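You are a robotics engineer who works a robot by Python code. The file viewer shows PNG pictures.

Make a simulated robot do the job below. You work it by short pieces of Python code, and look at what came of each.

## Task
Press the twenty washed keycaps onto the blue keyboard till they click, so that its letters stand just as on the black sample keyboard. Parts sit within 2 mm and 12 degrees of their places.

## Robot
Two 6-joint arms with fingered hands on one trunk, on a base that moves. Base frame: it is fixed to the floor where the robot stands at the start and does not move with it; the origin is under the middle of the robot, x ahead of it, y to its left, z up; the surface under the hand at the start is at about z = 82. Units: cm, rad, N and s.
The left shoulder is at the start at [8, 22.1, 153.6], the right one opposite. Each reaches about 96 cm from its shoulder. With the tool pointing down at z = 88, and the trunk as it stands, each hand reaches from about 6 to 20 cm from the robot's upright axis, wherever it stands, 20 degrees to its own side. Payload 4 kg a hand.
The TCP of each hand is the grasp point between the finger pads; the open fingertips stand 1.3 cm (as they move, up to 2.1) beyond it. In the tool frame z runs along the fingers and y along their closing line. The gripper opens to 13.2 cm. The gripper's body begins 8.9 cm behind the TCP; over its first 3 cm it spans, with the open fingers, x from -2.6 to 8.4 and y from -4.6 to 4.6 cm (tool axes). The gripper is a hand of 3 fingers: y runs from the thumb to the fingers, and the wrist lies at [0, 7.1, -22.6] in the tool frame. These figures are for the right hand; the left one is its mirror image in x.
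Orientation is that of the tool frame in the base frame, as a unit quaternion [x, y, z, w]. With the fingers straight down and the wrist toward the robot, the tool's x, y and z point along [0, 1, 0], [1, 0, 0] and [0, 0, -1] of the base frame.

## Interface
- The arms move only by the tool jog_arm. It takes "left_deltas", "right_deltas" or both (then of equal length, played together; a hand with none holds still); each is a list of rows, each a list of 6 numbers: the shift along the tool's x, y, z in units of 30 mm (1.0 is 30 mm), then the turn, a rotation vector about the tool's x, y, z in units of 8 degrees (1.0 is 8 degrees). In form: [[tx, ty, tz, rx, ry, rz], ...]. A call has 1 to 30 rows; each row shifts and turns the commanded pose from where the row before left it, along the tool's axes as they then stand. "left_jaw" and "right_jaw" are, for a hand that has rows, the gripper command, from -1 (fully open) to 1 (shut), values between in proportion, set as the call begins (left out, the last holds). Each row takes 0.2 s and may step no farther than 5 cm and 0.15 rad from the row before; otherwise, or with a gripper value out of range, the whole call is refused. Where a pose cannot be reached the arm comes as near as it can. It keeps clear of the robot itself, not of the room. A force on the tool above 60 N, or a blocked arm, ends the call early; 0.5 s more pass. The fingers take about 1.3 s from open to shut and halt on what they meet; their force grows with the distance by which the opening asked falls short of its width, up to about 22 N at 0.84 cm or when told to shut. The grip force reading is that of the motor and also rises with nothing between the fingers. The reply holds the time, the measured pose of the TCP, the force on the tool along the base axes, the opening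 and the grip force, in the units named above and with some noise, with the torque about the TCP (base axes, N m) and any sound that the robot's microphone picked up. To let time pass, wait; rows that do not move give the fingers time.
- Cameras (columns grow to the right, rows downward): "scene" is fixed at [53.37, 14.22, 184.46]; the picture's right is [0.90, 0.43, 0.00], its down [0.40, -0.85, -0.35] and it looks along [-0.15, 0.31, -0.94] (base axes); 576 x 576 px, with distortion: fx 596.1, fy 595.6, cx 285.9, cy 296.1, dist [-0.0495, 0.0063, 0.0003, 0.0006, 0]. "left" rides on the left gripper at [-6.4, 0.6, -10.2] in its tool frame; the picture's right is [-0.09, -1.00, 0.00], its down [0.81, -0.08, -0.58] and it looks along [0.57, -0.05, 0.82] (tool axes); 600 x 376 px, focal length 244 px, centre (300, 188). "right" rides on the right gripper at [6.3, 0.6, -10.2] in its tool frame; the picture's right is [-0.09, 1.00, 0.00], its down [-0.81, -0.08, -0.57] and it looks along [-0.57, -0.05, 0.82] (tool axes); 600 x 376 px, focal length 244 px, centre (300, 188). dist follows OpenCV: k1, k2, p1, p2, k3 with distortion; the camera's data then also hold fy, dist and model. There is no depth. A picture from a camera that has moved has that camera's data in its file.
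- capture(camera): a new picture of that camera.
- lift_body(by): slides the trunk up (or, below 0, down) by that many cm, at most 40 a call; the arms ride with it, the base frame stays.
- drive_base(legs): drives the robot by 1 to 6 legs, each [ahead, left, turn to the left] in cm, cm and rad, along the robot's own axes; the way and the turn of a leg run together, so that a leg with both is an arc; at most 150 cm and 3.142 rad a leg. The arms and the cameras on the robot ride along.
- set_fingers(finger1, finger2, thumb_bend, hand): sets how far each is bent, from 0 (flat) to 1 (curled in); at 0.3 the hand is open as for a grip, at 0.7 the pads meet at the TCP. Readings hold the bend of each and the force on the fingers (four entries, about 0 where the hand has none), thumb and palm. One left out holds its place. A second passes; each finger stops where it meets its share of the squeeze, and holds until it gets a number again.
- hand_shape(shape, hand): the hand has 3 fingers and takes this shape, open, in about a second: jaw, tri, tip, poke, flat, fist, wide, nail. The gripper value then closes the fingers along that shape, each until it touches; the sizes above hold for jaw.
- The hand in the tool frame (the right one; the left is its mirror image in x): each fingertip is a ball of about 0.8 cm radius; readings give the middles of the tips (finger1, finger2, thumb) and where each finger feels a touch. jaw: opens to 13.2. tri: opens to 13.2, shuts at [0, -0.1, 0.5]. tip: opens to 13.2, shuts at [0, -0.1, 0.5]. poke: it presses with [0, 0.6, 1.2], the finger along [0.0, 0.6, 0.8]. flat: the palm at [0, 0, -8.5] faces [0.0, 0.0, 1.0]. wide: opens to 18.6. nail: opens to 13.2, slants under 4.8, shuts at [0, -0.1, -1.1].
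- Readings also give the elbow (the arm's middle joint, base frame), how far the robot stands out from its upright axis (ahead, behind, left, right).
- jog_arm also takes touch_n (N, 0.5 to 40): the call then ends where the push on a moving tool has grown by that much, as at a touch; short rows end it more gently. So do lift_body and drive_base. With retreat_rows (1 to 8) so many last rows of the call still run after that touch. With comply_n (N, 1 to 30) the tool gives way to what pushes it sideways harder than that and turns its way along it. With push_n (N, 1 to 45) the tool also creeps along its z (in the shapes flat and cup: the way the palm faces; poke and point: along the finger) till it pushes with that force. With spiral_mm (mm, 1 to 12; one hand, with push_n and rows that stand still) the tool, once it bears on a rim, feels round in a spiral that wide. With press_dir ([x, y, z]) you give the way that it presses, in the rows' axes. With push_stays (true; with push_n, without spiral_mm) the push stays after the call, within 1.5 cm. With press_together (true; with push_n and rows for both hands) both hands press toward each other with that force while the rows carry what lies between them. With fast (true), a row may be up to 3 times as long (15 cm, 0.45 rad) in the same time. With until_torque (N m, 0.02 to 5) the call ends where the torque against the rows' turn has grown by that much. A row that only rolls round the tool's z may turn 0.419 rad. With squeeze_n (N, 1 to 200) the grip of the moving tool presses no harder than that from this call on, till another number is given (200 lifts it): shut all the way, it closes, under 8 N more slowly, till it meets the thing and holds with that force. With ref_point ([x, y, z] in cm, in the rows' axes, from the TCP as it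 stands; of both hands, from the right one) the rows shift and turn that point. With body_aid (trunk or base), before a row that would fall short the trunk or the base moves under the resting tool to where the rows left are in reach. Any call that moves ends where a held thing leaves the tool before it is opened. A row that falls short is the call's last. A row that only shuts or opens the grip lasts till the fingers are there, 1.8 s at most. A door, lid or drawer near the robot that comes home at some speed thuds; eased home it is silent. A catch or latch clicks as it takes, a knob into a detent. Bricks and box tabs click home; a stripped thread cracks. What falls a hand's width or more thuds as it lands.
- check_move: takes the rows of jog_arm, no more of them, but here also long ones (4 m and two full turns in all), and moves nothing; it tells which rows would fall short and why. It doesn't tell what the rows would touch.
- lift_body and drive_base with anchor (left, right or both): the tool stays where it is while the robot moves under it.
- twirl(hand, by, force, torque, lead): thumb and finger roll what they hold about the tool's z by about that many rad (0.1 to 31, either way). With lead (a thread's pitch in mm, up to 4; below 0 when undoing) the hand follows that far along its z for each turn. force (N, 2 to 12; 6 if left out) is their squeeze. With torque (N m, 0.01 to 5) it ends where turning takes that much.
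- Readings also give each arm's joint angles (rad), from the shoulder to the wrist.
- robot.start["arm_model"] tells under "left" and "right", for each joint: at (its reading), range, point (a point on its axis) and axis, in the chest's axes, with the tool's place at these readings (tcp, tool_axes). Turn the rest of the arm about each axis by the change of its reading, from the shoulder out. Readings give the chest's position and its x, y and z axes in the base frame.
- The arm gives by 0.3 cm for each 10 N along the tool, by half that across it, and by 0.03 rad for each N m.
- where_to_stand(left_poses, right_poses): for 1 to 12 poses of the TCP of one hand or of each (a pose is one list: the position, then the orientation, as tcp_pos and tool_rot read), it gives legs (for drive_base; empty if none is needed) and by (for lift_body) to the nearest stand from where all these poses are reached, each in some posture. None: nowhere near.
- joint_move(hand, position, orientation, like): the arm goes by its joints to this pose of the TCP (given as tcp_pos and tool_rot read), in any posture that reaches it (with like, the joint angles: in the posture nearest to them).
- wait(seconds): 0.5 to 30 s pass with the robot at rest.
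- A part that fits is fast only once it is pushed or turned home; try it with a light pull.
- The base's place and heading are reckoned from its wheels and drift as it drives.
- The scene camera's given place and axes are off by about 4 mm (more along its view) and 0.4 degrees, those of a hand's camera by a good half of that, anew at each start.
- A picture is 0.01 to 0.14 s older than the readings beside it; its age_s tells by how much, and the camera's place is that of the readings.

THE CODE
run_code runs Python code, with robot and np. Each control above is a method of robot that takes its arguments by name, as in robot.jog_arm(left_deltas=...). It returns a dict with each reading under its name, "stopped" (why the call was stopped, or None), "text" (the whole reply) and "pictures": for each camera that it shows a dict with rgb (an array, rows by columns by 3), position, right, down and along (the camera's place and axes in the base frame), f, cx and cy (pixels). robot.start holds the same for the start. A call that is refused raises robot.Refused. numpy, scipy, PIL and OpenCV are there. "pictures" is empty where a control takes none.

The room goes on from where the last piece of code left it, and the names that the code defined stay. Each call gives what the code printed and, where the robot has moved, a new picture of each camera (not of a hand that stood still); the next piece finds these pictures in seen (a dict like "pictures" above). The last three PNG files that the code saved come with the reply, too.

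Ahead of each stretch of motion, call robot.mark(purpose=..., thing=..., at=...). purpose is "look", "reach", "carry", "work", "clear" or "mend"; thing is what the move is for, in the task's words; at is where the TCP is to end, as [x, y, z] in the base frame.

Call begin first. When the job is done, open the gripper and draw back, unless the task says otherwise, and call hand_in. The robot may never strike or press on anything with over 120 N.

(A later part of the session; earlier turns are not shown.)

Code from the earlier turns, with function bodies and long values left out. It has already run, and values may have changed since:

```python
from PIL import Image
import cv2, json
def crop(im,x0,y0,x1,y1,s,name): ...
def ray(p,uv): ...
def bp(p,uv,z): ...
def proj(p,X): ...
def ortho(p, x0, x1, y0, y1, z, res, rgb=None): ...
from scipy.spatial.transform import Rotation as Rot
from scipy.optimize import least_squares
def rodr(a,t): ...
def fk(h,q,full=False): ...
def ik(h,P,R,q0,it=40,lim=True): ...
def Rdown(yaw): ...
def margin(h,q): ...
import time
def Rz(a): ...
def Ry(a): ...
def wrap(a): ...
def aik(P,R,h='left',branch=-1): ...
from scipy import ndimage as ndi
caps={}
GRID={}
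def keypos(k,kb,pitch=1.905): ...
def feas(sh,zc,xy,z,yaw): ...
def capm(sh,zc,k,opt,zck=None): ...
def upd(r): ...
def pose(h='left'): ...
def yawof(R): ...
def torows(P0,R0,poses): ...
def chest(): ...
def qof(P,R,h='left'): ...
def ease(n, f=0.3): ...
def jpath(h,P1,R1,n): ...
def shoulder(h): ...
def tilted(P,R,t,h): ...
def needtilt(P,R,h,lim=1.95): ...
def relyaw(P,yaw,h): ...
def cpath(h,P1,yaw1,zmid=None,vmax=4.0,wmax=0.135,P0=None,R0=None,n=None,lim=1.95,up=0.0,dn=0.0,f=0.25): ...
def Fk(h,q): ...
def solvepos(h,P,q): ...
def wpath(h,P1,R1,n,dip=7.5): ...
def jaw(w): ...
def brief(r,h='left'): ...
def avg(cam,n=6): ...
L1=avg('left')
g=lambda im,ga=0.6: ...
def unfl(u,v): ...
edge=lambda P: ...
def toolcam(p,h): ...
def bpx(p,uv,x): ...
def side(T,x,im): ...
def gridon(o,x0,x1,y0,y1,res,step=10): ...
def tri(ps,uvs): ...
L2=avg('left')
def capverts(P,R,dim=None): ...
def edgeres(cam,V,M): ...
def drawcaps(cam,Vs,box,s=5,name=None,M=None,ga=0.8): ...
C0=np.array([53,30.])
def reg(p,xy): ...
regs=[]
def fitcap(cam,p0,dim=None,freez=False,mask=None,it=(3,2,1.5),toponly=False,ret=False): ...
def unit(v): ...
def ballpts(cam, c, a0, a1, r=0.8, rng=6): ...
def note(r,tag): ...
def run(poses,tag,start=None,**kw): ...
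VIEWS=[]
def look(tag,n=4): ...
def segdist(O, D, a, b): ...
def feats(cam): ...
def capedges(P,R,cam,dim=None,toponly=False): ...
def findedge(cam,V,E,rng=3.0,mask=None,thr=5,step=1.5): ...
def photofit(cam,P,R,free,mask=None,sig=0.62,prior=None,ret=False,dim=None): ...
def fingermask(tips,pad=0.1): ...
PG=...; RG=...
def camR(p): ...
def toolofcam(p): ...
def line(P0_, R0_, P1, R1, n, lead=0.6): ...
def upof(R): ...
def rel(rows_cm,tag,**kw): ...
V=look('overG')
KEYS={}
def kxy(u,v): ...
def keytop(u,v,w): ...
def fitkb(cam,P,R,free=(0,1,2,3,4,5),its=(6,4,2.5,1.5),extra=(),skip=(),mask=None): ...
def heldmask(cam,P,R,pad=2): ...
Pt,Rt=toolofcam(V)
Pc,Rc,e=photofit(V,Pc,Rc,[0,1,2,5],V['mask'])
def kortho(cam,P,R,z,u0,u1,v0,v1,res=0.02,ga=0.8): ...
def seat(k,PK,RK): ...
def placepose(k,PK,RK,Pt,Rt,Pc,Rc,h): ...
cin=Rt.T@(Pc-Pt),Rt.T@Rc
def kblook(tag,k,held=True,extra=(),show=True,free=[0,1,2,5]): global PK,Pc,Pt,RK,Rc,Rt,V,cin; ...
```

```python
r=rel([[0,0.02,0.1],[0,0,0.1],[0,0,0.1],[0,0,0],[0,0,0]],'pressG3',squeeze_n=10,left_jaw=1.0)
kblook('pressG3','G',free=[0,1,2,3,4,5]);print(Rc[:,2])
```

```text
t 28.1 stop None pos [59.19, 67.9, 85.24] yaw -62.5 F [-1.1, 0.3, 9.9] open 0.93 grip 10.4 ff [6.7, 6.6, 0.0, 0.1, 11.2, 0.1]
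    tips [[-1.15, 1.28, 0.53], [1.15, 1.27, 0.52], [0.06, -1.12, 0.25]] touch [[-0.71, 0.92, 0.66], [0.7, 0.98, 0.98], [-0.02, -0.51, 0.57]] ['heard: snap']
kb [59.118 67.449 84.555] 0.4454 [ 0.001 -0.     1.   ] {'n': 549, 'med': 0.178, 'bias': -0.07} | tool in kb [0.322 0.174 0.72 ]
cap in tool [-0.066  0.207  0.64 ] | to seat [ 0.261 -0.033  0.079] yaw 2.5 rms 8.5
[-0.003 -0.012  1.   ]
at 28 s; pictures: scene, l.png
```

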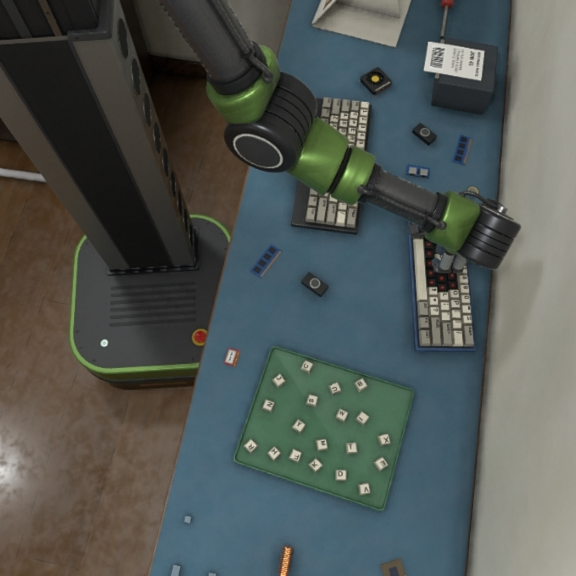

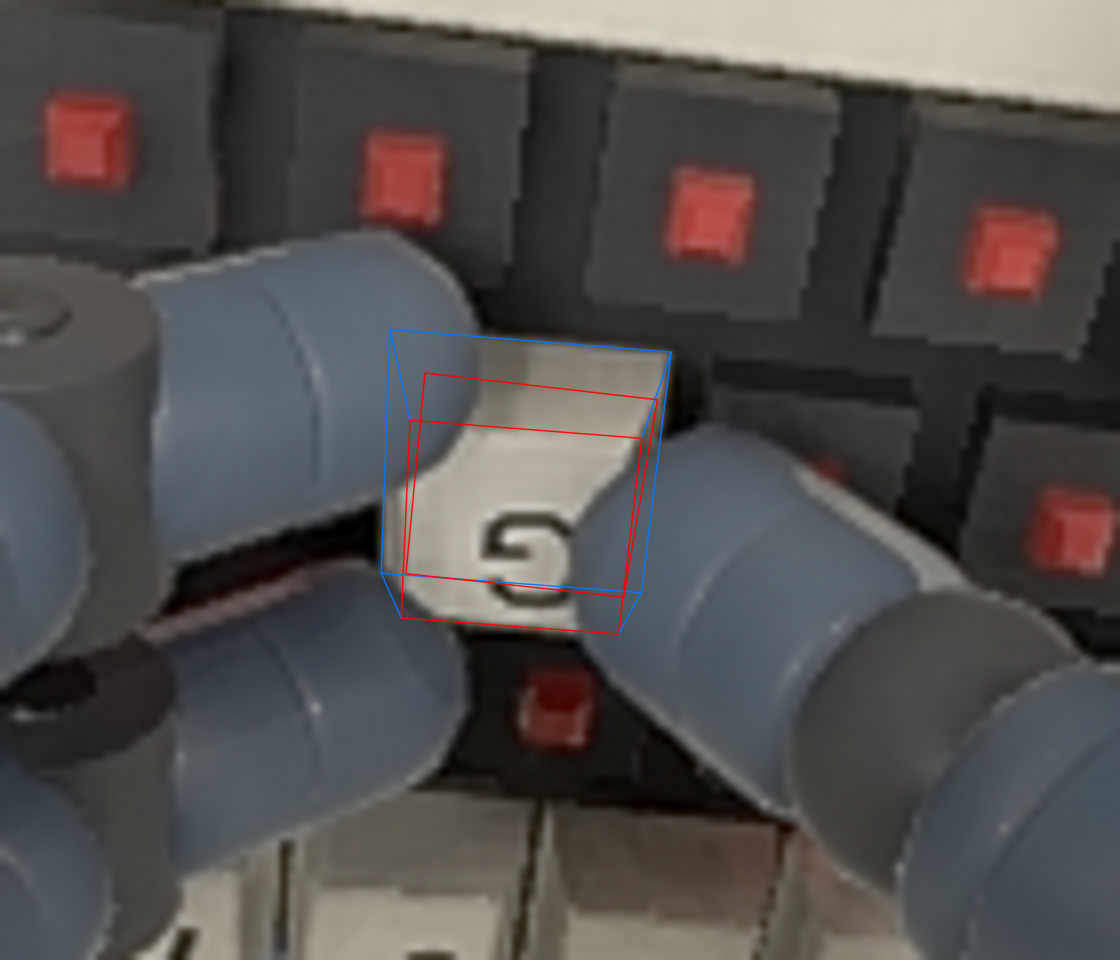

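```python
_TOPS=None
def kbscore(cam,P,R,mask,extra=()):
    ks=list(KEYS.values())+[(*GRID[k],1) for k in extra];A=[];B=[]
    for k_ in ks:
        T=keytop(*k_);c=T.mean(0)
        for i in range(4):
            if k_[2]==6 and i%2==0:continue
            j=(i+1)%4;m=(T[i]+T[j])/2;n=unit(m-c)
            for t in (0.25,0.5,0.75):
                p=T[i]*(1-t)+T[j]*t;A.append(p-0.07*n);B.append(p+0.07*n)
    A,B=np.array(A),np.array(B);ft=feats(cam)['t']
    def sc_(d):
        a=proj(cam,P+(A+d)@R.T);b=proj(cam,P+(B+d)@R.T)
        ok=(a[:,0]>3)&(a[:,0]<596)&(a[:,1]>3)&(a[:,1]<372);a,b=a[ok],b[ok];ok=~mask[a[:,1].astype(int),a[:,0].astype(int)]
        return np.clip(ndi.map_coordinates(ft,a[ok].T[::-1],order=1)-ndi.map_coordinates(ft,b[ok].T[::-1],order=1),-40,40).sum()
    return sc_
def fitkb2(cam,P,R,mask,extra=()):
    sc_=kbscore(cam,P,R,mask,extra)
    d=max(((x,y,z) for x in np.arange(-0.4,0.41,0.08) for y in np.arange(-0.4,0.41,0.1) for z in (-0.24,-0.12,0,0.12,0.24)),key=lambda d:sc_(np.array(d)))
    return fitkb(cam,P+R@np.array(d),R,its=(2.5,2,1.5),mask=mask,extra=extra)
t=time.time();PK,RK,inf,M=fitkb2(V,np.array([59.16,67.49,84.58]),Rz(0.446),V['mask2']);print(time.time()-t);V['kb']=(PK,RK)
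print(PK,upof(RK),inf,'tool in kb',RK.T@(Pt-PK))
for dim in [(0.712,0.908,0.88),(0.70,0.90,0.90),(0.705,0.905,0.9),(0.712,0.915,0.9)]:
    P2,R2_,e=photofit(V,Pc,Rz(upof(Rc)),[0,1,2,5],V['mask'],dim=dim);print(dim,Rt.T@(P2-Pt),RK.T@(P2-PK),np.degrees(upof(R2_)-upof(RK)),e)
P2,R2_,e=photofit(V,np.r_[Pc[:2],PK[2]],Rz(upof(Rc)),[0,1,5],V['mask']);print('z fixed',Rt.T@(P2-Pt),RK.T@(P2-PK),np.degrees(upof(R2_)-upof(RK)),e)
drawcaps(V,[capverts(P2,R2_),capverts(PK,RK)[:4]],(230,100,370,220),8,'l.png',ga=0.7);
```

```text
0.7228691577911377
[59.396 67.582 84.557] 0.44510042875699396 {'n': 1002, 'med': 0.143, 'bias': -0.12} tool in kb [0.013 0.174 0.718]
(0.712, 0.908, 0.88) [-0.058  0.208  0.649] [-0.038 -0.034  0.068] 2.537119995056537 9.313805583820708
(0.7, 0.9, 0.9) [-0.089  0.218  0.58 ] [-0.069 -0.046  0.138] 2.423770780955971 10.030367567944566
(0.705, 0.905, 0.9) [-0.063  0.213  0.629] [-0.043 -0.039  0.089] 2.2668327240014086 9.332213923224185
(0.712, 0.915, 0.9) [-0.009  0.208  0.725] [ 0.01  -0.033 -0.008] 2.373103817455768 9.12409544751846
z fixed [-0.016  0.207  0.717] [ 0.003 -0.032  0.   ] 2.9619066735389805 9.413944491662818
at 28 s; pictures: l.png
```

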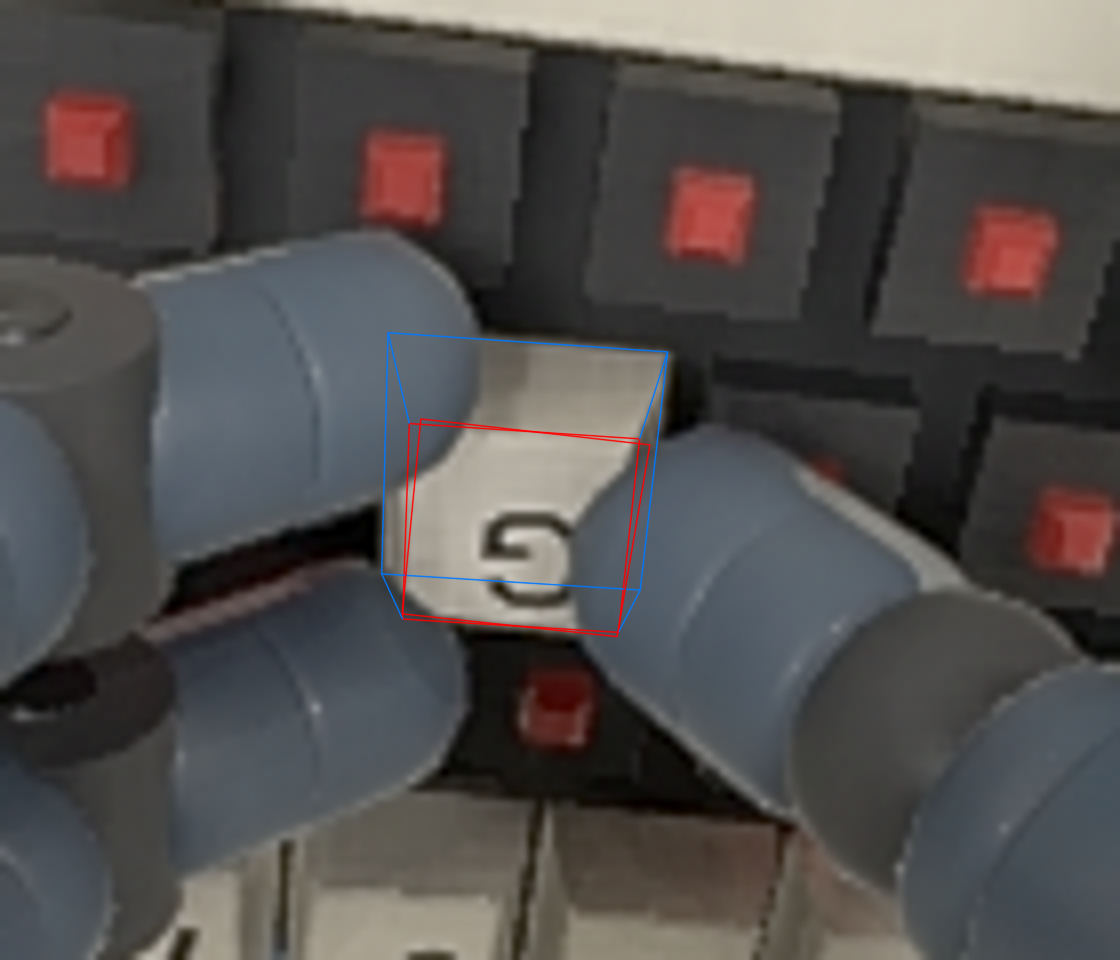

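```python
robot.mark(purpose='work',thing='keycap G',at=[59.2,67.9,85.4])
r=rel([[0,0,-0.24],[0,0,-0.24],[0,0,0],[0,0,0]],'pullG')
CA,CB,CH=0.712,0.912,0.89
V=look('pullG');V['mask']=fingermask(V['tips'],0.15);Pt,Rt=toolofcam(V);Pc,Rc=Pt+Rt@cin[0],Rt@cin[1];V['mask2']=V['mask']|heldmask(V,Pc,Rc,3)
PK,RK,inf,M=fitkb2(V,np.array([59.18,67.5,84.58]),Rz(0.446),V['mask2']);V['kb']=(PK,RK)
P2,R2_,e=photofit(V,PK,Rz(upof(RK)),[0,1,5],V['mask']);print(inf,'tool in kb',RK.T@(Pt-PK),'cap',RK.T@(P2-PK),np.degrees(upof(R2_)-upof(RK)))
OPT={k:-np.pi/2 for k in caps};OPT.update({k:-np.pi for k in 'YHJNM'})
def cappts(c):
    t=np.linspace(-1,1,9);o=[]
    for z in (0,-0.3,-0.6,-0.89):
        a=CA+(CB-CA)*(-z/CH)
        for s_ in(-1,1): o+=[[s_*a,x*a,z] for x in t]+[[x*a,s_*a,z] for x in t]
    return np.array(o)@Rz(c['up']).T+[c['x'],c['y'],0]
def clear(k,j,op,w=1.6,zc=0.85):
    R=Rdown(caps[k]['up']+op);X=(cappts(caps[j])-[caps[k]['x'],caps[k]['y'],0])@R+[0,0.12,zc];d=9
    for c,dr,rr in [((1.18,w/2+0.85,0.52),(0,0.64,-0.77),0.95),((-1.18,w/2+0.85,0.52),(0,0.64,-0.77),0.95),((0,-w/2-0.85,0.41),(0,-0.72,-0.69),1.05)]:
        v=X-c;t=np.clip(v@dr,0,2.2);d=min(d,(np.linalg.norm(v-t[:,None]*np.array(dr),axis=1)-rr).min())
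    return d
for k in caps:
    print(k,' | '.join(','.join('%s %.2f'%(j,clear(k,j,op)) for j in caps if j not in(k,'G') and clear(k,j,op)<0.5) for op in (OPT[k],-1.5*np.pi-OPT[k])))
```

```text
t 29.0 stop None pos [59.12, 67.78, 85.44] yaw -62.3 F [-1.5, 1.6, 3.2] open 0.82 grip 10.4 ff [5.0, 5.7, 0.0, 0.0, 8.8, 0.0]
    tips [[-1.15, 1.28, 0.53], [1.15, 1.27, 0.52], [0.06, -1.12, 0.25]] touch [[-0.69, 0.9, 0.68], [0.72, 0.95, 1.01], [0.06, -0.51, 0.58]] 
{'n': 999, 'med': 0.147, 'bias': -0.11} tool in kb [0.    0.175 0.798] cap [-0.001 -0.011 -0.   ] 3.547616893985955
G  | 
X  | 
E  | X 0.29
V D 0.45 | 
I  | W 0.20
T  | 
D V 0.43 | 
B  | 
W I 0.13 | 
M K 0.05 | K -0.25
K M -0.25 | F 0.24
U  | S 0.46
F K 0.03,H 0.11 | 
S  | 
Y  | 
H  | F -0.06
C  | 
J  | 
N  | 
R  |
at 29 s; pictures: scene
```

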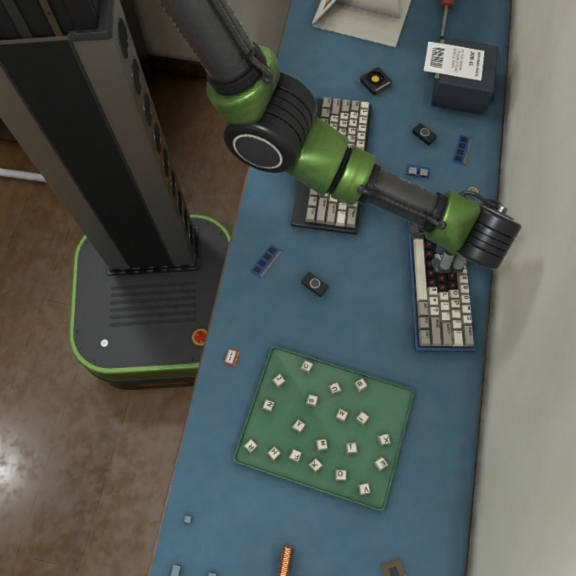

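```python
r=rel([[0,0,-0.2],[0,0,0],[0,0,0],[0,0,0]],'pullG')
robot.mark(purpose='clear',thing='keycap G',at=[59.15,67.8,85.6])
r=rel([[0,0,0]],'openG',left_jaw=jaw(1.7))
V=look('openG');V['mask']=fingermask(V['tips'],0.15);Pt,Rt=toolofcam(V)
PK,RK,inf,M=fitkb2(V,np.array([59.18,67.5,84.58]),Rz(0.446),V['mask'],extra='G');V['kb']=(PK,RK)
P2,R2_,e=photofit(V,PK,Rz(upof(RK)),[0,1,5],V['mask']);print(inf,'tool in kb',RK.T@(Pt-PK),'cap',RK.T@(P2-PK),np.degrees(upof(R2_)-upof(RK)))
drawcaps(V,[capverts(P2,R2_),capverts(PK,RK)[:4]],(230,100,370,220),8,'l.png',ga=0.7);
DONE=['G']
ZT=83.15
def shifted(cam,x):
    q=dict(cam);dR=Rot.from_rotvec(x[3:]).as_matrix();q['position']=cam['position']+x[:3]
    for k in('right','down','along'):q[k]=dR@cam[k]
    return q
LV=capverts(np.zeros(3),np.eye(3))
def gather(cam,ks,rg):
    c2=shifted(cam,cam['dx']);I=[];X=[];N=[];Q=[]
    for k in ks:
        c=caps[k];P=np.array([c['x'],c['y'],ZT]);R=Rz(c['up'])
        if (P-c2['position'])@c2['along']<4:continue
        uv=proj(c2,P)[0]
        if not(8<uv[0]<592 and 8<uv[1]<368):continue
        M=findedge(c2,capverts(P,R),capedges(P,R,c2),rg,cam['mask'],thr=6)
        if len(M)<12:continue
        for i,j,t,n,q,_ in M: I.append(KI[k]);X.append(LV[i]*(1-t)+LV[j]*t);N.append(n);Q.append(q)
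    cam['obs']=tuple(map(np.array,(I,X,N,Q)))
KI={k:i for i,k in enumerate(caps)}
def viewres(cam,dx,C):
    I,X,N,Q=cam['obs'];c,s=np.cos(C[I,2]),np.sin(C[I,2])
    W=np.c_[C[I,0]+c*X[:,0]-s*X[:,1],C[I,1]+s*X[:,0]+c*X[:,1],ZT+X[:,2]]
    return ((proj(shifted(cam,dx),W)-Q)*N).sum(1)
def getC(): return np.array([[c['x'],c['y'],c['up']] for c in caps.values()])
C_prior=getC();TV=[]
def BA(fs=0.3):
    C=getC();nC=C.size
    def f(x):
        C_=x[:nC].reshape(-1,3);o=[((C_-C_prior)*[2,2,10]).ravel()]
        for i,v in enumerate(TV):
            dx=x[nC+6*i:nC+6*i+6];o+=[viewres(v,dx,C_),dx*v['w']]
        return np.concatenate(o)
    x0=np.r_[C.ravel(),np.concatenate([v['dx'] for v in TV])]
    s=least_squares(f,x0,loss='soft_l1',f_scale=fs,max_nfev=15)
    for c,p in zip(caps.values(),s.x[:nC].reshape(-1,3)):c.update(x=p[0],y=p[1],up=p[2])
    for i,v in enumerate(TV):v['dx']=s.x[nC+6*i:nC+6*i+6]
    return np.median(np.abs(s.fun))
for v in (L1,L2):
    v['mask']=fingermask([[-1.2,2.2,-1.12],[1.2,2.2,-1.12],[0,-2.28,-1.15]],0.25)|v['fing'];feats(v);v['dx']=np.zeros(6);v['w']=np.array([5,5,5,150,150,150.]);TV.append(v)
# L1 was taken before the drive: move it into the new odometry frame
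a=regs[1][2]-regs[0][2];xy=reg(regs[1],Rz(-regs[0][2])[:2,:2]@(L1['position'][:2]-C0-regs[0][:2])+C0)
L1['dx']=np.r_[xy-L1['position'][:2]+[0.1,0],0.2,0,0,a];L1['w']=np.array([0,0,2,150,150,0.]);L2['dx'][2]=0.2
for v in VIEWS[:2]: feats(v);v['dx']=np.array([-0.1,0,0.1,0,0,0]);v['w']=np.array([5,5,5,150,150,150.]);TV.append(v)
t=time.time()
for rg in (3.5,2.5,2,1.5):
    for v in TV: gather(v,list(caps),rg)
    print(BA(),[len(v['obs'][0]) for v in TV])
for v in TV: print(v['dx'],np.median(np.abs(viewres(v,v['dx'],getC()))))
print(time.time()-t);print({k:np.round([c['x'],c['y'],np.degrees(c['up'])],2).tolist() for k,c in caps.items()})
v=TV[-1];Pt_,Rt_=toolofcam(shifted(v,v['dx']));print('G in tool at the touch',Rt_.T@(np.array([caps['G']['x'],caps['G']['y'],ZT])-Pt_))
```

```text
t 29.9 stop None pos [59.11, 67.83, 85.49] yaw -62.5 F [-1.9, 0.2, -0.8] open 0.78 grip 10.2 ff [3.9, 4.3, 0.1, 0.1, 7.0, 0.0]
    tips [[-1.15, 1.28, 0.53], [1.19, 1.11, 0.5], [0.03, -1.05, 0.41]] touch [[-0.75, 0.78, 0.82], [0.7, 0.93, 1.13], [0.03, -0.61, 0.71]] 
t 31.2 stop None pos [59.24, 67.84, 85.53] yaw -62.3 F [0.2, -0.6, 2.6] open 1.67 grip 0.0 ff [0.1, 0.0, 0.0, 0.0, 1.6, 0.0]
    tips [[-1.19, 1.61, 0.49], [1.16, 1.6, 0.45], [0.03, -1.62, 0.36]] touch [None, None, [-0.03, -1.73, 1.39]] 
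{'n': 1021, 'med': 0.156, 'bias': -0.11} tool in kb [0.044 0.176 0.972] cap [-0.005 -0.022 -0.   ] 2.9717832350210753
0.27447378067961303 [436, 396, 538, 506]
0.23123127064603946 [434, 412, 483, 494]
0.22967088456221627 [429, 394, 511, 549]
0.23207357583909077 [425, 398, 534, 535]
[-0.687  1.031  0.611  0.008  0.003  0.033] 0.18571219206094208
[ 0.055 -0.008  0.689  0.005  0.012  0.001] 0.2672860781647936
[ 0.009  0.122  0.149 -0.002  0.009 -0.002] 0.24543591757423028
[ 0.003  0.14   0.187 -0.002  0.007 -0.   ] 0.24349210057295498
3.751828193664551
{'G': [61.17, 37.87, -26.13], 'X': [63.04, 33.09, -51.36], 'E': [64.16, 29.2, -31.84], 'V': [63.23, 24.26, -56.13], 'I': [58.27, 34.75, 170.6], 'T': [58.67, 29.29, 122.55], 'D': [58.94, 24.45, 117.22], 'B': [55.61, 39.98, 146.0], 'W': [54.86, 33.6, 89.06], 'M': [53.92, 27.5, 35.85], 'K': [54.42, 23.99, 158.23], 'U': [51.78, 37.31, -130.06], 'F': [50.7, 23.87, -87.13], 'S': [49.11, 33.59, -169.29], 'Y': [49.02, 28.54, 81.1], 'H': [47.28, 22.5, 69.25], 'C': [45.62, 38.64, 178.64], 'J': [42.32, 34.09, 64.97], 'N': [42.69, 29.3, 4.44], 'R': [43.17, 21.79, -107.93]}
G in tool at the touch [-0.017  0.107  0.853]
at 31 s; pictures: scene, left, l.png
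```

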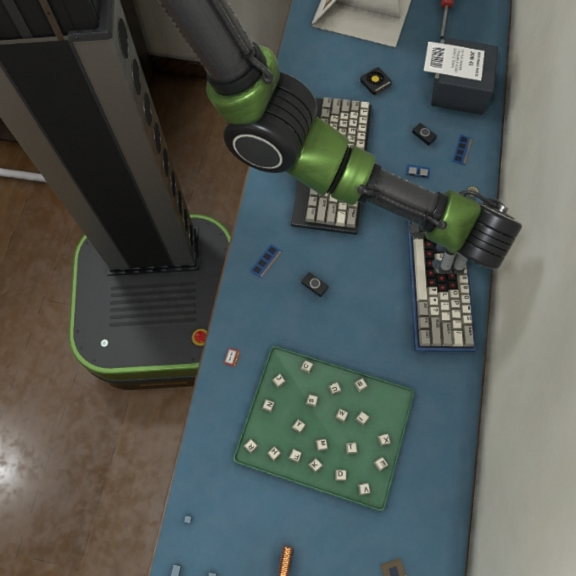

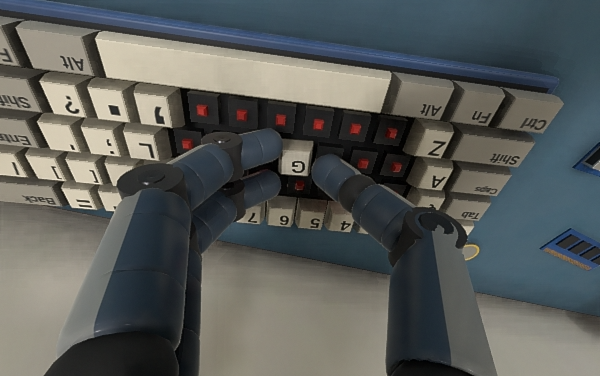

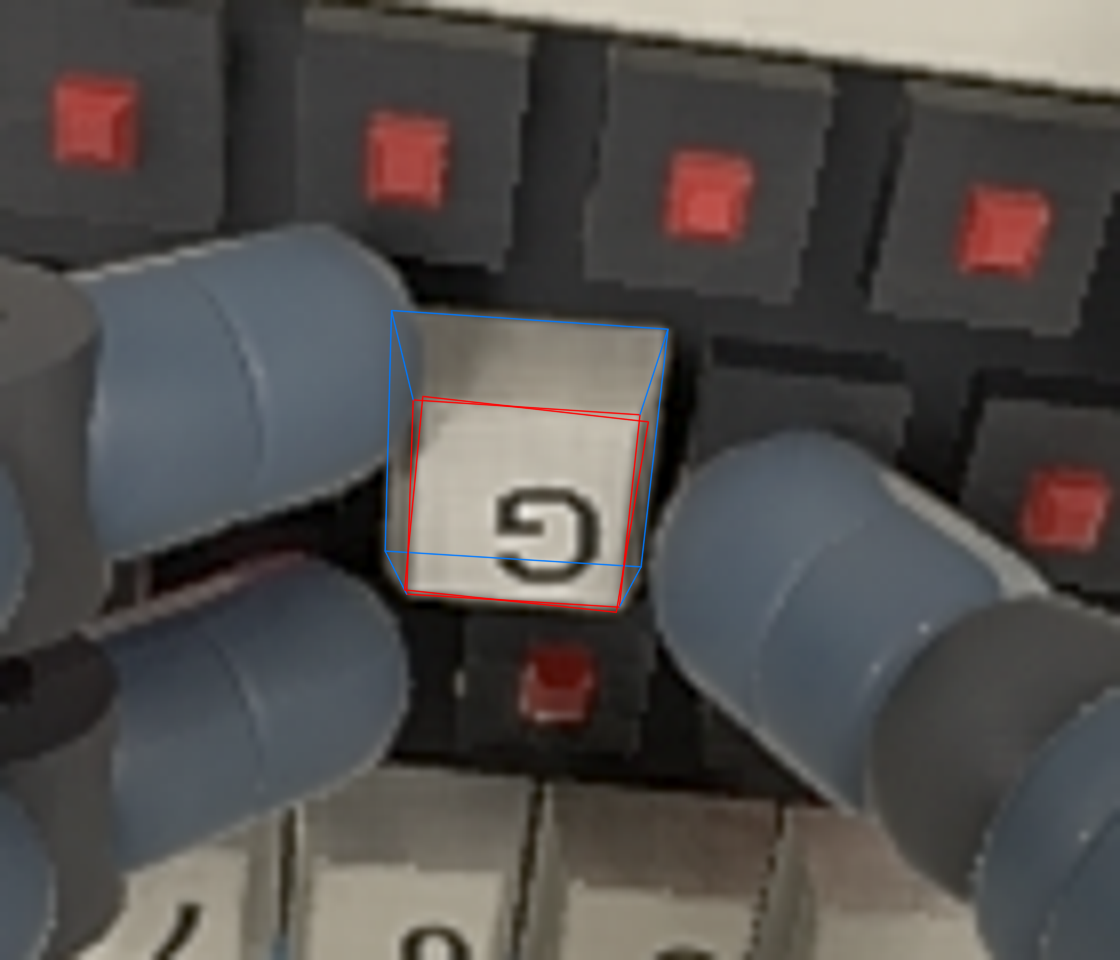

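```python
ZT=83.2;SH=np.array([CA,CB,CH,0,0,0.])
def gather(cam,ks,rg):
    c2=shifted(cam,cam['dx']);I=[];X=[];N=[];Q=[];K=[]
    LU=capverts(np.zeros(3),np.eye(3),(1,1,1))
    for k in ks:
        c=caps[k];P=np.array([c['x'],c['y'],ZT]);R=Rz(c['up'])
        if (P-c2['position'])@c2['along']<4:continue
        uv=proj(c2,P)[0]
        if not(8<uv[0]<592 and 8<uv[1]<368):continue
        E=capedges(P,R,c2,SH[:3]);M=findedge(c2,capverts(P,R,SH[:3]),E,rg,cam['mask'],thr=8)
        if len(M)<12:continue
        inner={(i-4) for i,j,_ in E if i>=4}
        for i,j,t,n,q,kind in M:
            I.append(KI[k]);X.append(LU[i]*(1-t)+LU[j]*t);N.append(n);Q.append(q);K.append(2 if kind=='b' else 1 if i in inner else 0)
    cam['obs']=tuple(map(np.array,(I,X,N,Q,K)))
def viewres(cam,dx,C,sh=None):
    sh=SH if sh is None else sh
    I,X,N,Q,K=cam['obs'];c,s=np.cos(C[I,2]),np.sin(C[I,2]);a=sh[0]+(sh[0]-sh[1])*X[:,2]
    W=np.c_[C[I,0]+a*(c*X[:,0]-s*X[:,1]),C[I,1]+a*(s*X[:,0]+c*X[:,1]),ZT+X[:,2]*sh[2]]
    return ((proj(shifted(cam,dx),W)-Q)*N).sum(1)+sh[3+K]
rob=lambda r_,fs=0.25:np.sign(r_)*fs*np.sqrt(np.log1p((r_/fs)**2))
def BA():
    global SH
    C=getC();nC=C.size
    def f(x):
        C_=x[:nC].reshape(-1,3);sh=x[-6:];o=[((C_-C_prior)*[0.3,0.3,3]).ravel(),(sh-[0.705,0.905,0.9,0,0,0])*[30,30,10,1,1,1]]
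        for i,v in enumerate(TV):
            dx=x[nC+6*i:nC+6*i+6];o+=[rob(viewres(v,dx,C_,sh)),dx*v['w']]
        return np.concatenate(o)
    x0=np.r_[C.ravel(),np.concatenate([v['dx'] for v in TV]),SH]
    s=least_squares(f,x0,max_nfev=15);SH=s.x[-6:]
    for c,p in zip(caps.values(),s.x[:nC].reshape(-1,3)):c.update(x=p[0],y=p[1],up=p[2])
    for i,v in enumerate(TV):v['dx']=s.x[nC+6*i:nC+6*i+6]
    return round(np.median(np.abs(s.fun)),3),SH
for v in TV: v['dx'][2]+=0.05
for rg in (2.5,2,1.5,1.5):
    for v in TV: gather(v,list(caps),rg)
    print(BA(),[len(v['obs'][0]) for v in TV])
for v in TV: print(v['dx'],np.median(np.abs(viewres(v,v['dx'],getC()))))
v=TV[-1];Pt_,Rt_=toolofcam(shifted(v,v['dx']));print('G in tool at the touch',Rt_.T@(np.array([caps['G']['x'],caps['G']['y'],ZT])-Pt_))
```

```text
(np.float64(0.149), array([ 0.684,  0.893,  0.855, -0.039,  0.604,  0.176])) [429, 381, 489, 510]
(np.float64(0.147), array([ 0.683,  0.894,  0.855, -0.042,  0.611,  0.134])) [433, 405, 533, 525]
(np.float64(0.14), array([ 0.682,  0.894,  0.857, -0.049,  0.652,  0.136])) [430, 407, 534, 500]
(np.float64(0.14), array([ 0.681,  0.894,  0.858, -0.056,  0.662,  0.152])) [432, 406, 531, 500]
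[-0.256  1.219 -0.035 -0.    -0.002  0.026] 0.13263301503664737
[ 0.094 -0.013  0.076 -0.     0.     0.   ] 0.17998159313351414
[-0.049 -0.006  0.003  0.002  0.003 -0.001] 0.17030390583266472
[-0.048  0.018  0.074  0.002  0.     0.001] 0.16648020432564897
G in tool at the touch [-0.113  0.116  0.718]
at 31 s; pictures: none, as the robot has not moved
```

```python
def localize(v,ks=None,rgs=(5,3,2,1.5),dx0=None):
    ks=ks or [k for k in caps if k not in DONE]
    v['dx']=np.zeros(6) if dx0 is None else np.array(dx0,float);v['w']=np.array([5,5,5,200,200,200.]);feats(v);C=getC()
    # coarse shift by the bright tops
    ft=feats(v)['t'];A=[];B=[]
    for k in ks:
        c=caps[k];P=np.array([c['x'],c['y'],ZT]);R=Rz(c['up'])
        if (P-v['position'])@v['along']<4:continue
        Vv=capverts(P,R);uv=proj(v,Vv);hull=cv2.convexHull(uv.astype(np.float32))[:,0];cen=hull.mean(0)
        for a,b in zip(hull,np.roll(hull,-1,0)):
            if np.linalg.norm(b-a)<5:continue
            n=unit([(b-a)[1],-(b-a)[0]]);n*=np.sign(n@(a-cen))
            for t in(0.25,0.5,0.75): p=a*(1-t)+b*t;A.append(bp(v,[p-1.3*n],ZT-0.3)[0]);B.append(bp(v,[p+1.3*n],ZT-0.3)[0])
    A,B=np.array(A),np.array(B)
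    def sc_(d):
        a=proj(v,A-d);b=proj(v,B-d);ok=(a[:,0]>3)&(a[:,0]<596)&(a[:,1]>3)&(a[:,1]<372);a,b=a[ok],b[ok];ok=~v['mask'][a[:,1].astype(int),a[:,0].astype(int)]
        return np.clip(ndi.map_coordinates(ft,a[ok].T[::-1],order=1)-ndi.map_coordinates(ft,b[ok].T[::-1],order=1),-40,40).sum()
    v['dx'][:3]=max(((x,y,z) for x in np.arange(-0.56,0.57,0.08) for y in np.arange(-0.56,0.57,0.08) for z in(-0.12,0,0.12)),key=lambda d:sc_(np.array(d)))
    for rg in (2.5,2,1.5):
        gather(v,ks,rg)
        s=least_squares(lambda dx:np.r_[rob(viewres(v,dx,C)),dx*v['w']],v['dx']);v['dx']=s.x
    return shifted(v,v['dx']),len(v['obs'][0]),round(float(np.median(np.abs(s.fun))),2)
DONE=[]
for v in VIEWS[:3]:
    c2,n,e=localize(v);Pt_,Rt_=toolofcam(c2);c=caps['G']
    P,R,e2=photofit(c2,np.array([c['x'],c['y'],ZT]),Rz(c['up']),[0,1,5],v['mask'])
    print(v['tag'],v['dx'],n,e,Pt_,'G in tool',Rt_.T@(P-Pt_))
DONE=['G']
def ldrop(ps_a,ps_b): return ps_a+ps_b
def hover(k,zc=3.0,zmid=88.6,w=1.7,start=None):
    c=caps[k];yaw=c['up']+OPT[k];tgt=np.array([c['x'],c['y'],ZT+zc])-Rdown(yaw)@[0,0.12,0]
    P0_,R0_=start or toolofcam(V)
    ps,tm=cpath('left',tgt,yaw,zmid=zmid,up=1,dn=0,P0=P0_,R0=R0_,vmax=4.6,wmax=0.125)
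    rows=torows(P0_,R0_,ps);a=np.array(rows);mx=np.linalg.norm(a[:,:3],axis=1).max()*3,np.linalg.norm(a[:,3:],axis=1).max()*0.1396
    print('rows',len(rows),'tilt %.2f'%tm,'max step',np.round(mx,3),'min margin %.2f'%min(margin('left',qof(p,R)) for p,R in ps),'zmin after rise %.1f'%min(p[2] for p,R in ps[3:]))
    return ps,rows,tgt,(P0_,R0_)
ps,rows,tgt,st=hover('J')
for p,R in ps:print(p,R[:,2],qof(p,R))
print(robot.check_move(left_deltas=rows)['text'])
```

```text
hoverG [-0.058 -0.003  0.001  0.002  0.002 -0.001] 528 0.15 [60.957 37.665 85.939] G in tool [ 0.088 -0.205  2.739]
downG [-0.047  0.02   0.072  0.001  0.     0.001] 497 0.15 [61.249 37.871 83.917] G in tool [-0.061  0.115  0.716]
gripG [-0.014 -0.063 -0.001  0.     0.003  0.001] 493 0.15 [61.155 37.94  84.051] G in tool [0.094 0.165 0.851]
rows 16 tilt 0.00 max step [3.003 0.074] min margin 0.21 zmin after rise 86.2
[59.047 67.658 86.087] [-0.006  0.002 -1.   ] [ 1.142  0.303  0.     1.073 -0.647 -1.661 -1.157]
[58.995 67.551 87.835] [-0.006  0.002 -1.   ] [ 1.14   0.284  0.     1.153 -0.651 -1.71  -1.194]
[57.745 65.001 88.574] [-0.005  0.002 -1.   ] [ 1.083  0.221  0.     1.263 -0.658 -1.738 -1.234]
[56.424 62.305 88.6  ] [-0.005  0.001 -1.   ] [ 1.019  0.166  0.     1.336 -0.662 -1.746 -1.253]
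[55.102 59.609 88.6  ] [-0.004  0.001 -1.   ] [ 0.951  0.118  0.     1.397 -0.664 -1.753 -1.265]
[53.781 56.913 88.6  ] [-0.004  0.001 -1.   ] [ 0.878  0.077  0.     1.447 -0.665 -1.759 -1.272]
[52.46  54.216 88.6  ] [-0.003  0.001 -1.   ] [ 0.801  0.042  0.     1.488 -0.665 -1.765 -1.273]
[51.138 51.52  88.6  ] [-0.003  0.001 -1.   ] [ 0.72   0.014  0.     1.52  -0.664 -1.772 -1.27 ]
[49.817 48.824 88.6  ] [-0.002  0.001 -1.   ] [ 0.636 -0.007  0.     1.544 -0.662 -1.78  -1.263]
[48.495 46.128 88.6  ] [-0.002  0.001 -1.   ] [ 0.551 -0.021  0.     1.559 -0.66  -1.788 -1.254]
[47.174 43.432 88.6  ] [-0.002  0.    -1.   ] [ 0.464 -0.028  0.     1.567 -0.657 -1.795 -1.244]
[45.855 40.741 88.529] [-0.001  0.    -1.   ] [ 0.379 -0.028  0.     1.564 -0.654 -1.801 -1.233]
[44.564 38.106 88.253] [-0.001  0.    -1.   ] [ 0.296 -0.02   0.     1.548 -0.651 -1.8   -1.219]
[43.357 35.643 87.616] [-0.  0. -1.] [ 0.221 -0.005  0.     1.513 -0.647 -1.788 -1.2  ]
[42.758 34.423 86.74 ] [-0.  0. -1.] [ 0.185  0.007  0.     1.473 -0.643 -1.767 -1.181]
[42.678 34.258 86.2  ] [-0.  0. -1.] [ 0.18   0.011  0.     1.452 -0.641 -1.754 -1.171]
every row is in reach
left fingertips at the last pose, as now bent (base frame): [[41.1, 33.5, 85.5], [43.3, 32.5, 85.6], [43.5, 35.9, 85.7]]
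at 31 s; pictures: scene
```

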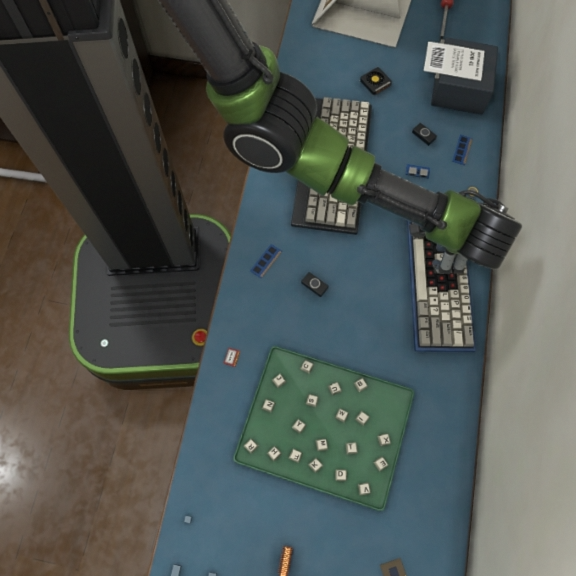

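```python
def gohover(k,pre=None,**kw):
    global V,Pt,Rt,PG,RG
    ps,rows,tgt,st=hover(k,**kw)
    ck=robot.check_move(left_deltas=rows)['text']
    if 'every row is in reach' not in ck: print(ck);return False
    robot.mark(purpose='reach',thing='keycap '+k,at=[float(x) for x in tgt-[0,0,1.4]])
    r=run(ps,'hover'+k,start=st,left_jaw=jaw(kw.get('w',1.7)))
    if r['stopped']:return False
    return seecap(k,'hover'+k)
def seecap(k,tag,show=True):
    global V,Pt,Rt,PG,RG
    V=look(tag);V['mask']=fingermask(V['tips'],0.15)
    c2,n,e=localize(V);Pt,Rt=toolofcam(c2);c=caps[k]
    PG,RG,e2=photofit(c2,np.array([c['x'],c['y'],ZT]),Rz(c['up']),[0,1,5],V['mask']);V['tool']=(Pt,Rt)
    print(tag,'dx',V['dx'],n,e,'| cap-map',PG[:2]-[c['x'],c['y']],'%.1f'%np.degrees(wrap(upof(RG)-c['up'])),'| in tool',Rt.T@(PG-Pt),'yaw %.1f'%np.degrees(wrap(upof(RG)+OPT[k]-yawof(Rt))),'rms %.1f'%e2)
    if show: drawcaps(c2,[capverts(PG,RG)]+[capverts(np.array([c['x'],c['y'],ZT]),Rz(c['up']))[:4] for j,c in caps.items() if j not in DONE and j!=k and (np.array([c['x'],c['y'],ZT])-c2['position'])@c2['along']>4],(150,40,450,250),4,'l.png',ga=0.7)
    return True
gohover('J',zc=2.4)
```

```text
rows 16 tilt 0.00 max step [3.056 0.075] min margin 0.21 zmin after rise 85.6
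t 35.3 stop None pos [42.78, 34.41, 85.37] yaw -115.0 F [0.0, 0.9, 0.7] open 1.8 grip 0.1 ff [0.0, 0.0, 0.0, 0.1, 0.0, 0.0]
hoverJ dx [-0.035 -0.015 -0.134  0.001 -0.001  0.001] 465 0.19 | cap-map [-0.011  0.048] -0.2 | in tool [-0.     0.086  2.281] yaw -0.2 rms 6.9
at 35 s; pictures: scene, left, l.png
```

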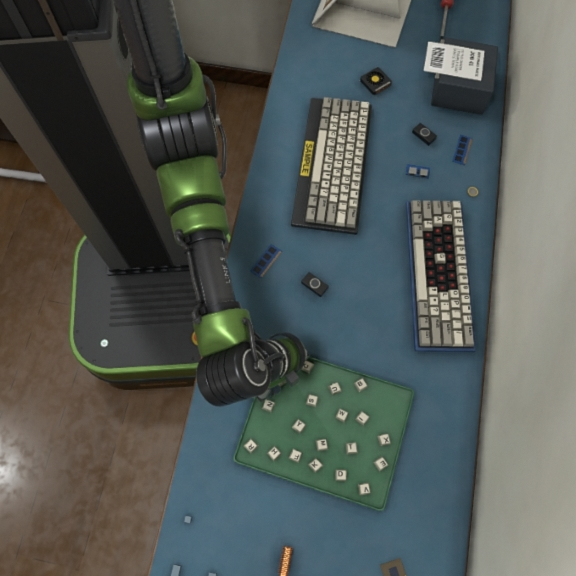

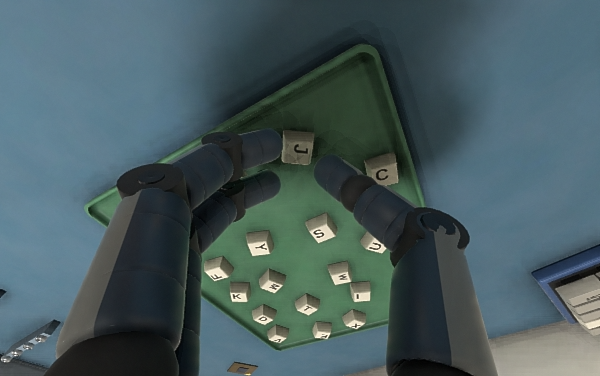

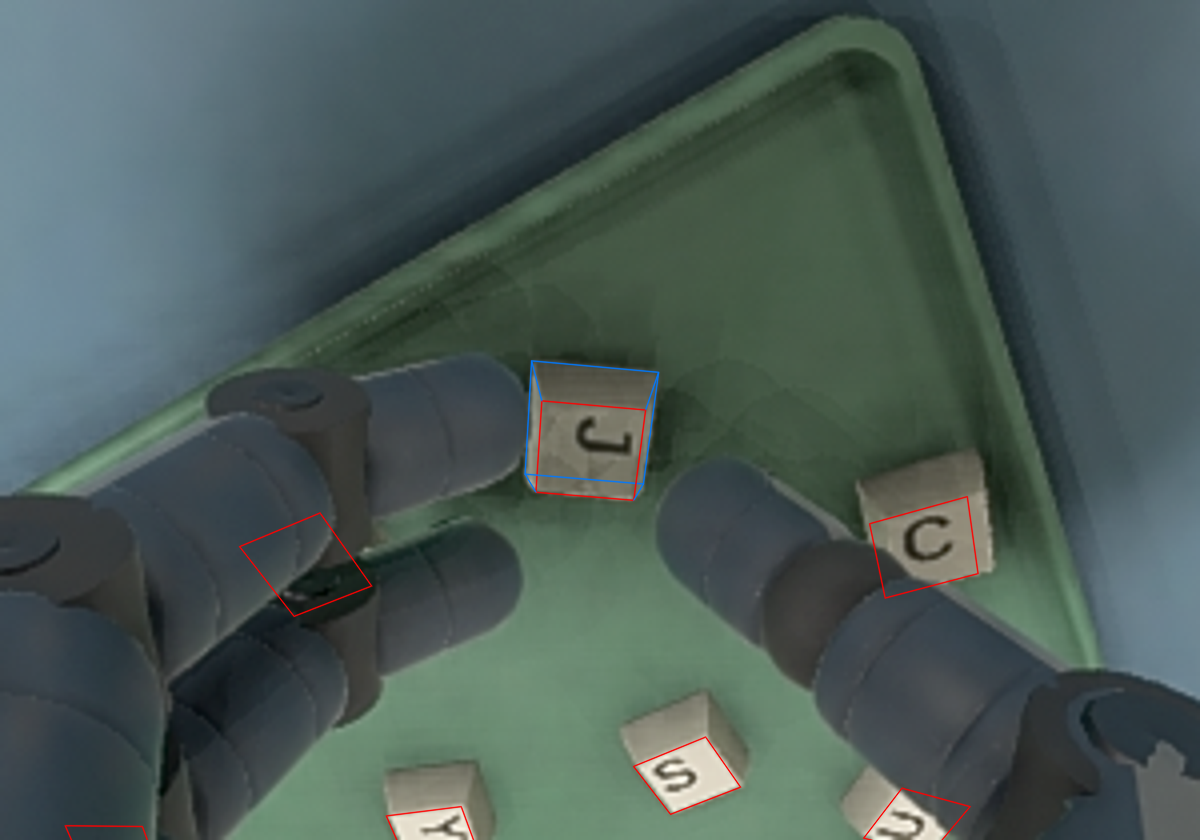

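```python
def grip(k,zc=0.98,xc=0.03,yc=0.12,sq=4):
    global cin
    R1=Rdown(upof(RG)+OPT[k]);P1=PG-R1@np.array([xc,yc,zc])
    robot.mark(purpose='reach',thing='keycap '+k,at=[float(x) for x in P1])
    r=run(line(Pt,Rt,P1,R1,4),'down'+k,start=(Pt,Rt))
    if max(r['left_finger forces'])>0.6: print('touching',r.get('left_touch'));return False
    r=rel([[0,0,0]],'grip'+k,left_jaw=1.0,squeeze_n=sq)
    seecap(k,'grip'+k,show=False);cin=Rt.T@(PG-Pt),Rt.T@RG
    c2=shifted(V,V['dx']);P,R,e=photofit(c2,PG,RG,[0,1,2,3,4,5],V['mask']);print('   free fit',Rt.T@(P-Pt),'axis',Rt.T@R[:,2])
    drawcaps(c2,[capverts(PG,RG)],(230,100,370,220),8,'l.png',ga=0.6)
    return True
grip('J')
```

```text
t 36.5 stop None pos [42.87, 34.48, 84.12] yaw -115.0 F [0.0, -0.1, 0.7] open 1.8 grip 0.0 ff [0.0, 0.1, 0.1, 0.1, 0.0, 0.1]
t 37.8 stop None pos [42.89, 34.49, 84.14] yaw -115.0 F [-1.0, 0.7, 0.3] open 0.85 grip 3.2 ff [1.1, 1.2, 0.0, 0.0, 2.0, 0.1]
    tips [[-1.24, 1.15, 0.48], [1.21, 1.04, 0.45], [-0.06, -1.13, 0.32]] touch [[-0.64, 0.77, 0.76], [0.66, 0.81, 0.8], [0.05, -0.61, 0.84]] 
gripJ dx [-0.038 -0.02  -0.097 -0.001 -0.001 -0.001] 425 0.2 | cap-map [-0.102  0.053] -7.5 | in tool [-0.03   0.247  0.997] yaw -7.6 rms 8.2
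   free fit [-0.1    0.321  0.723] axis [ 0.094  0.187 -0.978]
at 38 s; pictures: scene, left, l.png
```

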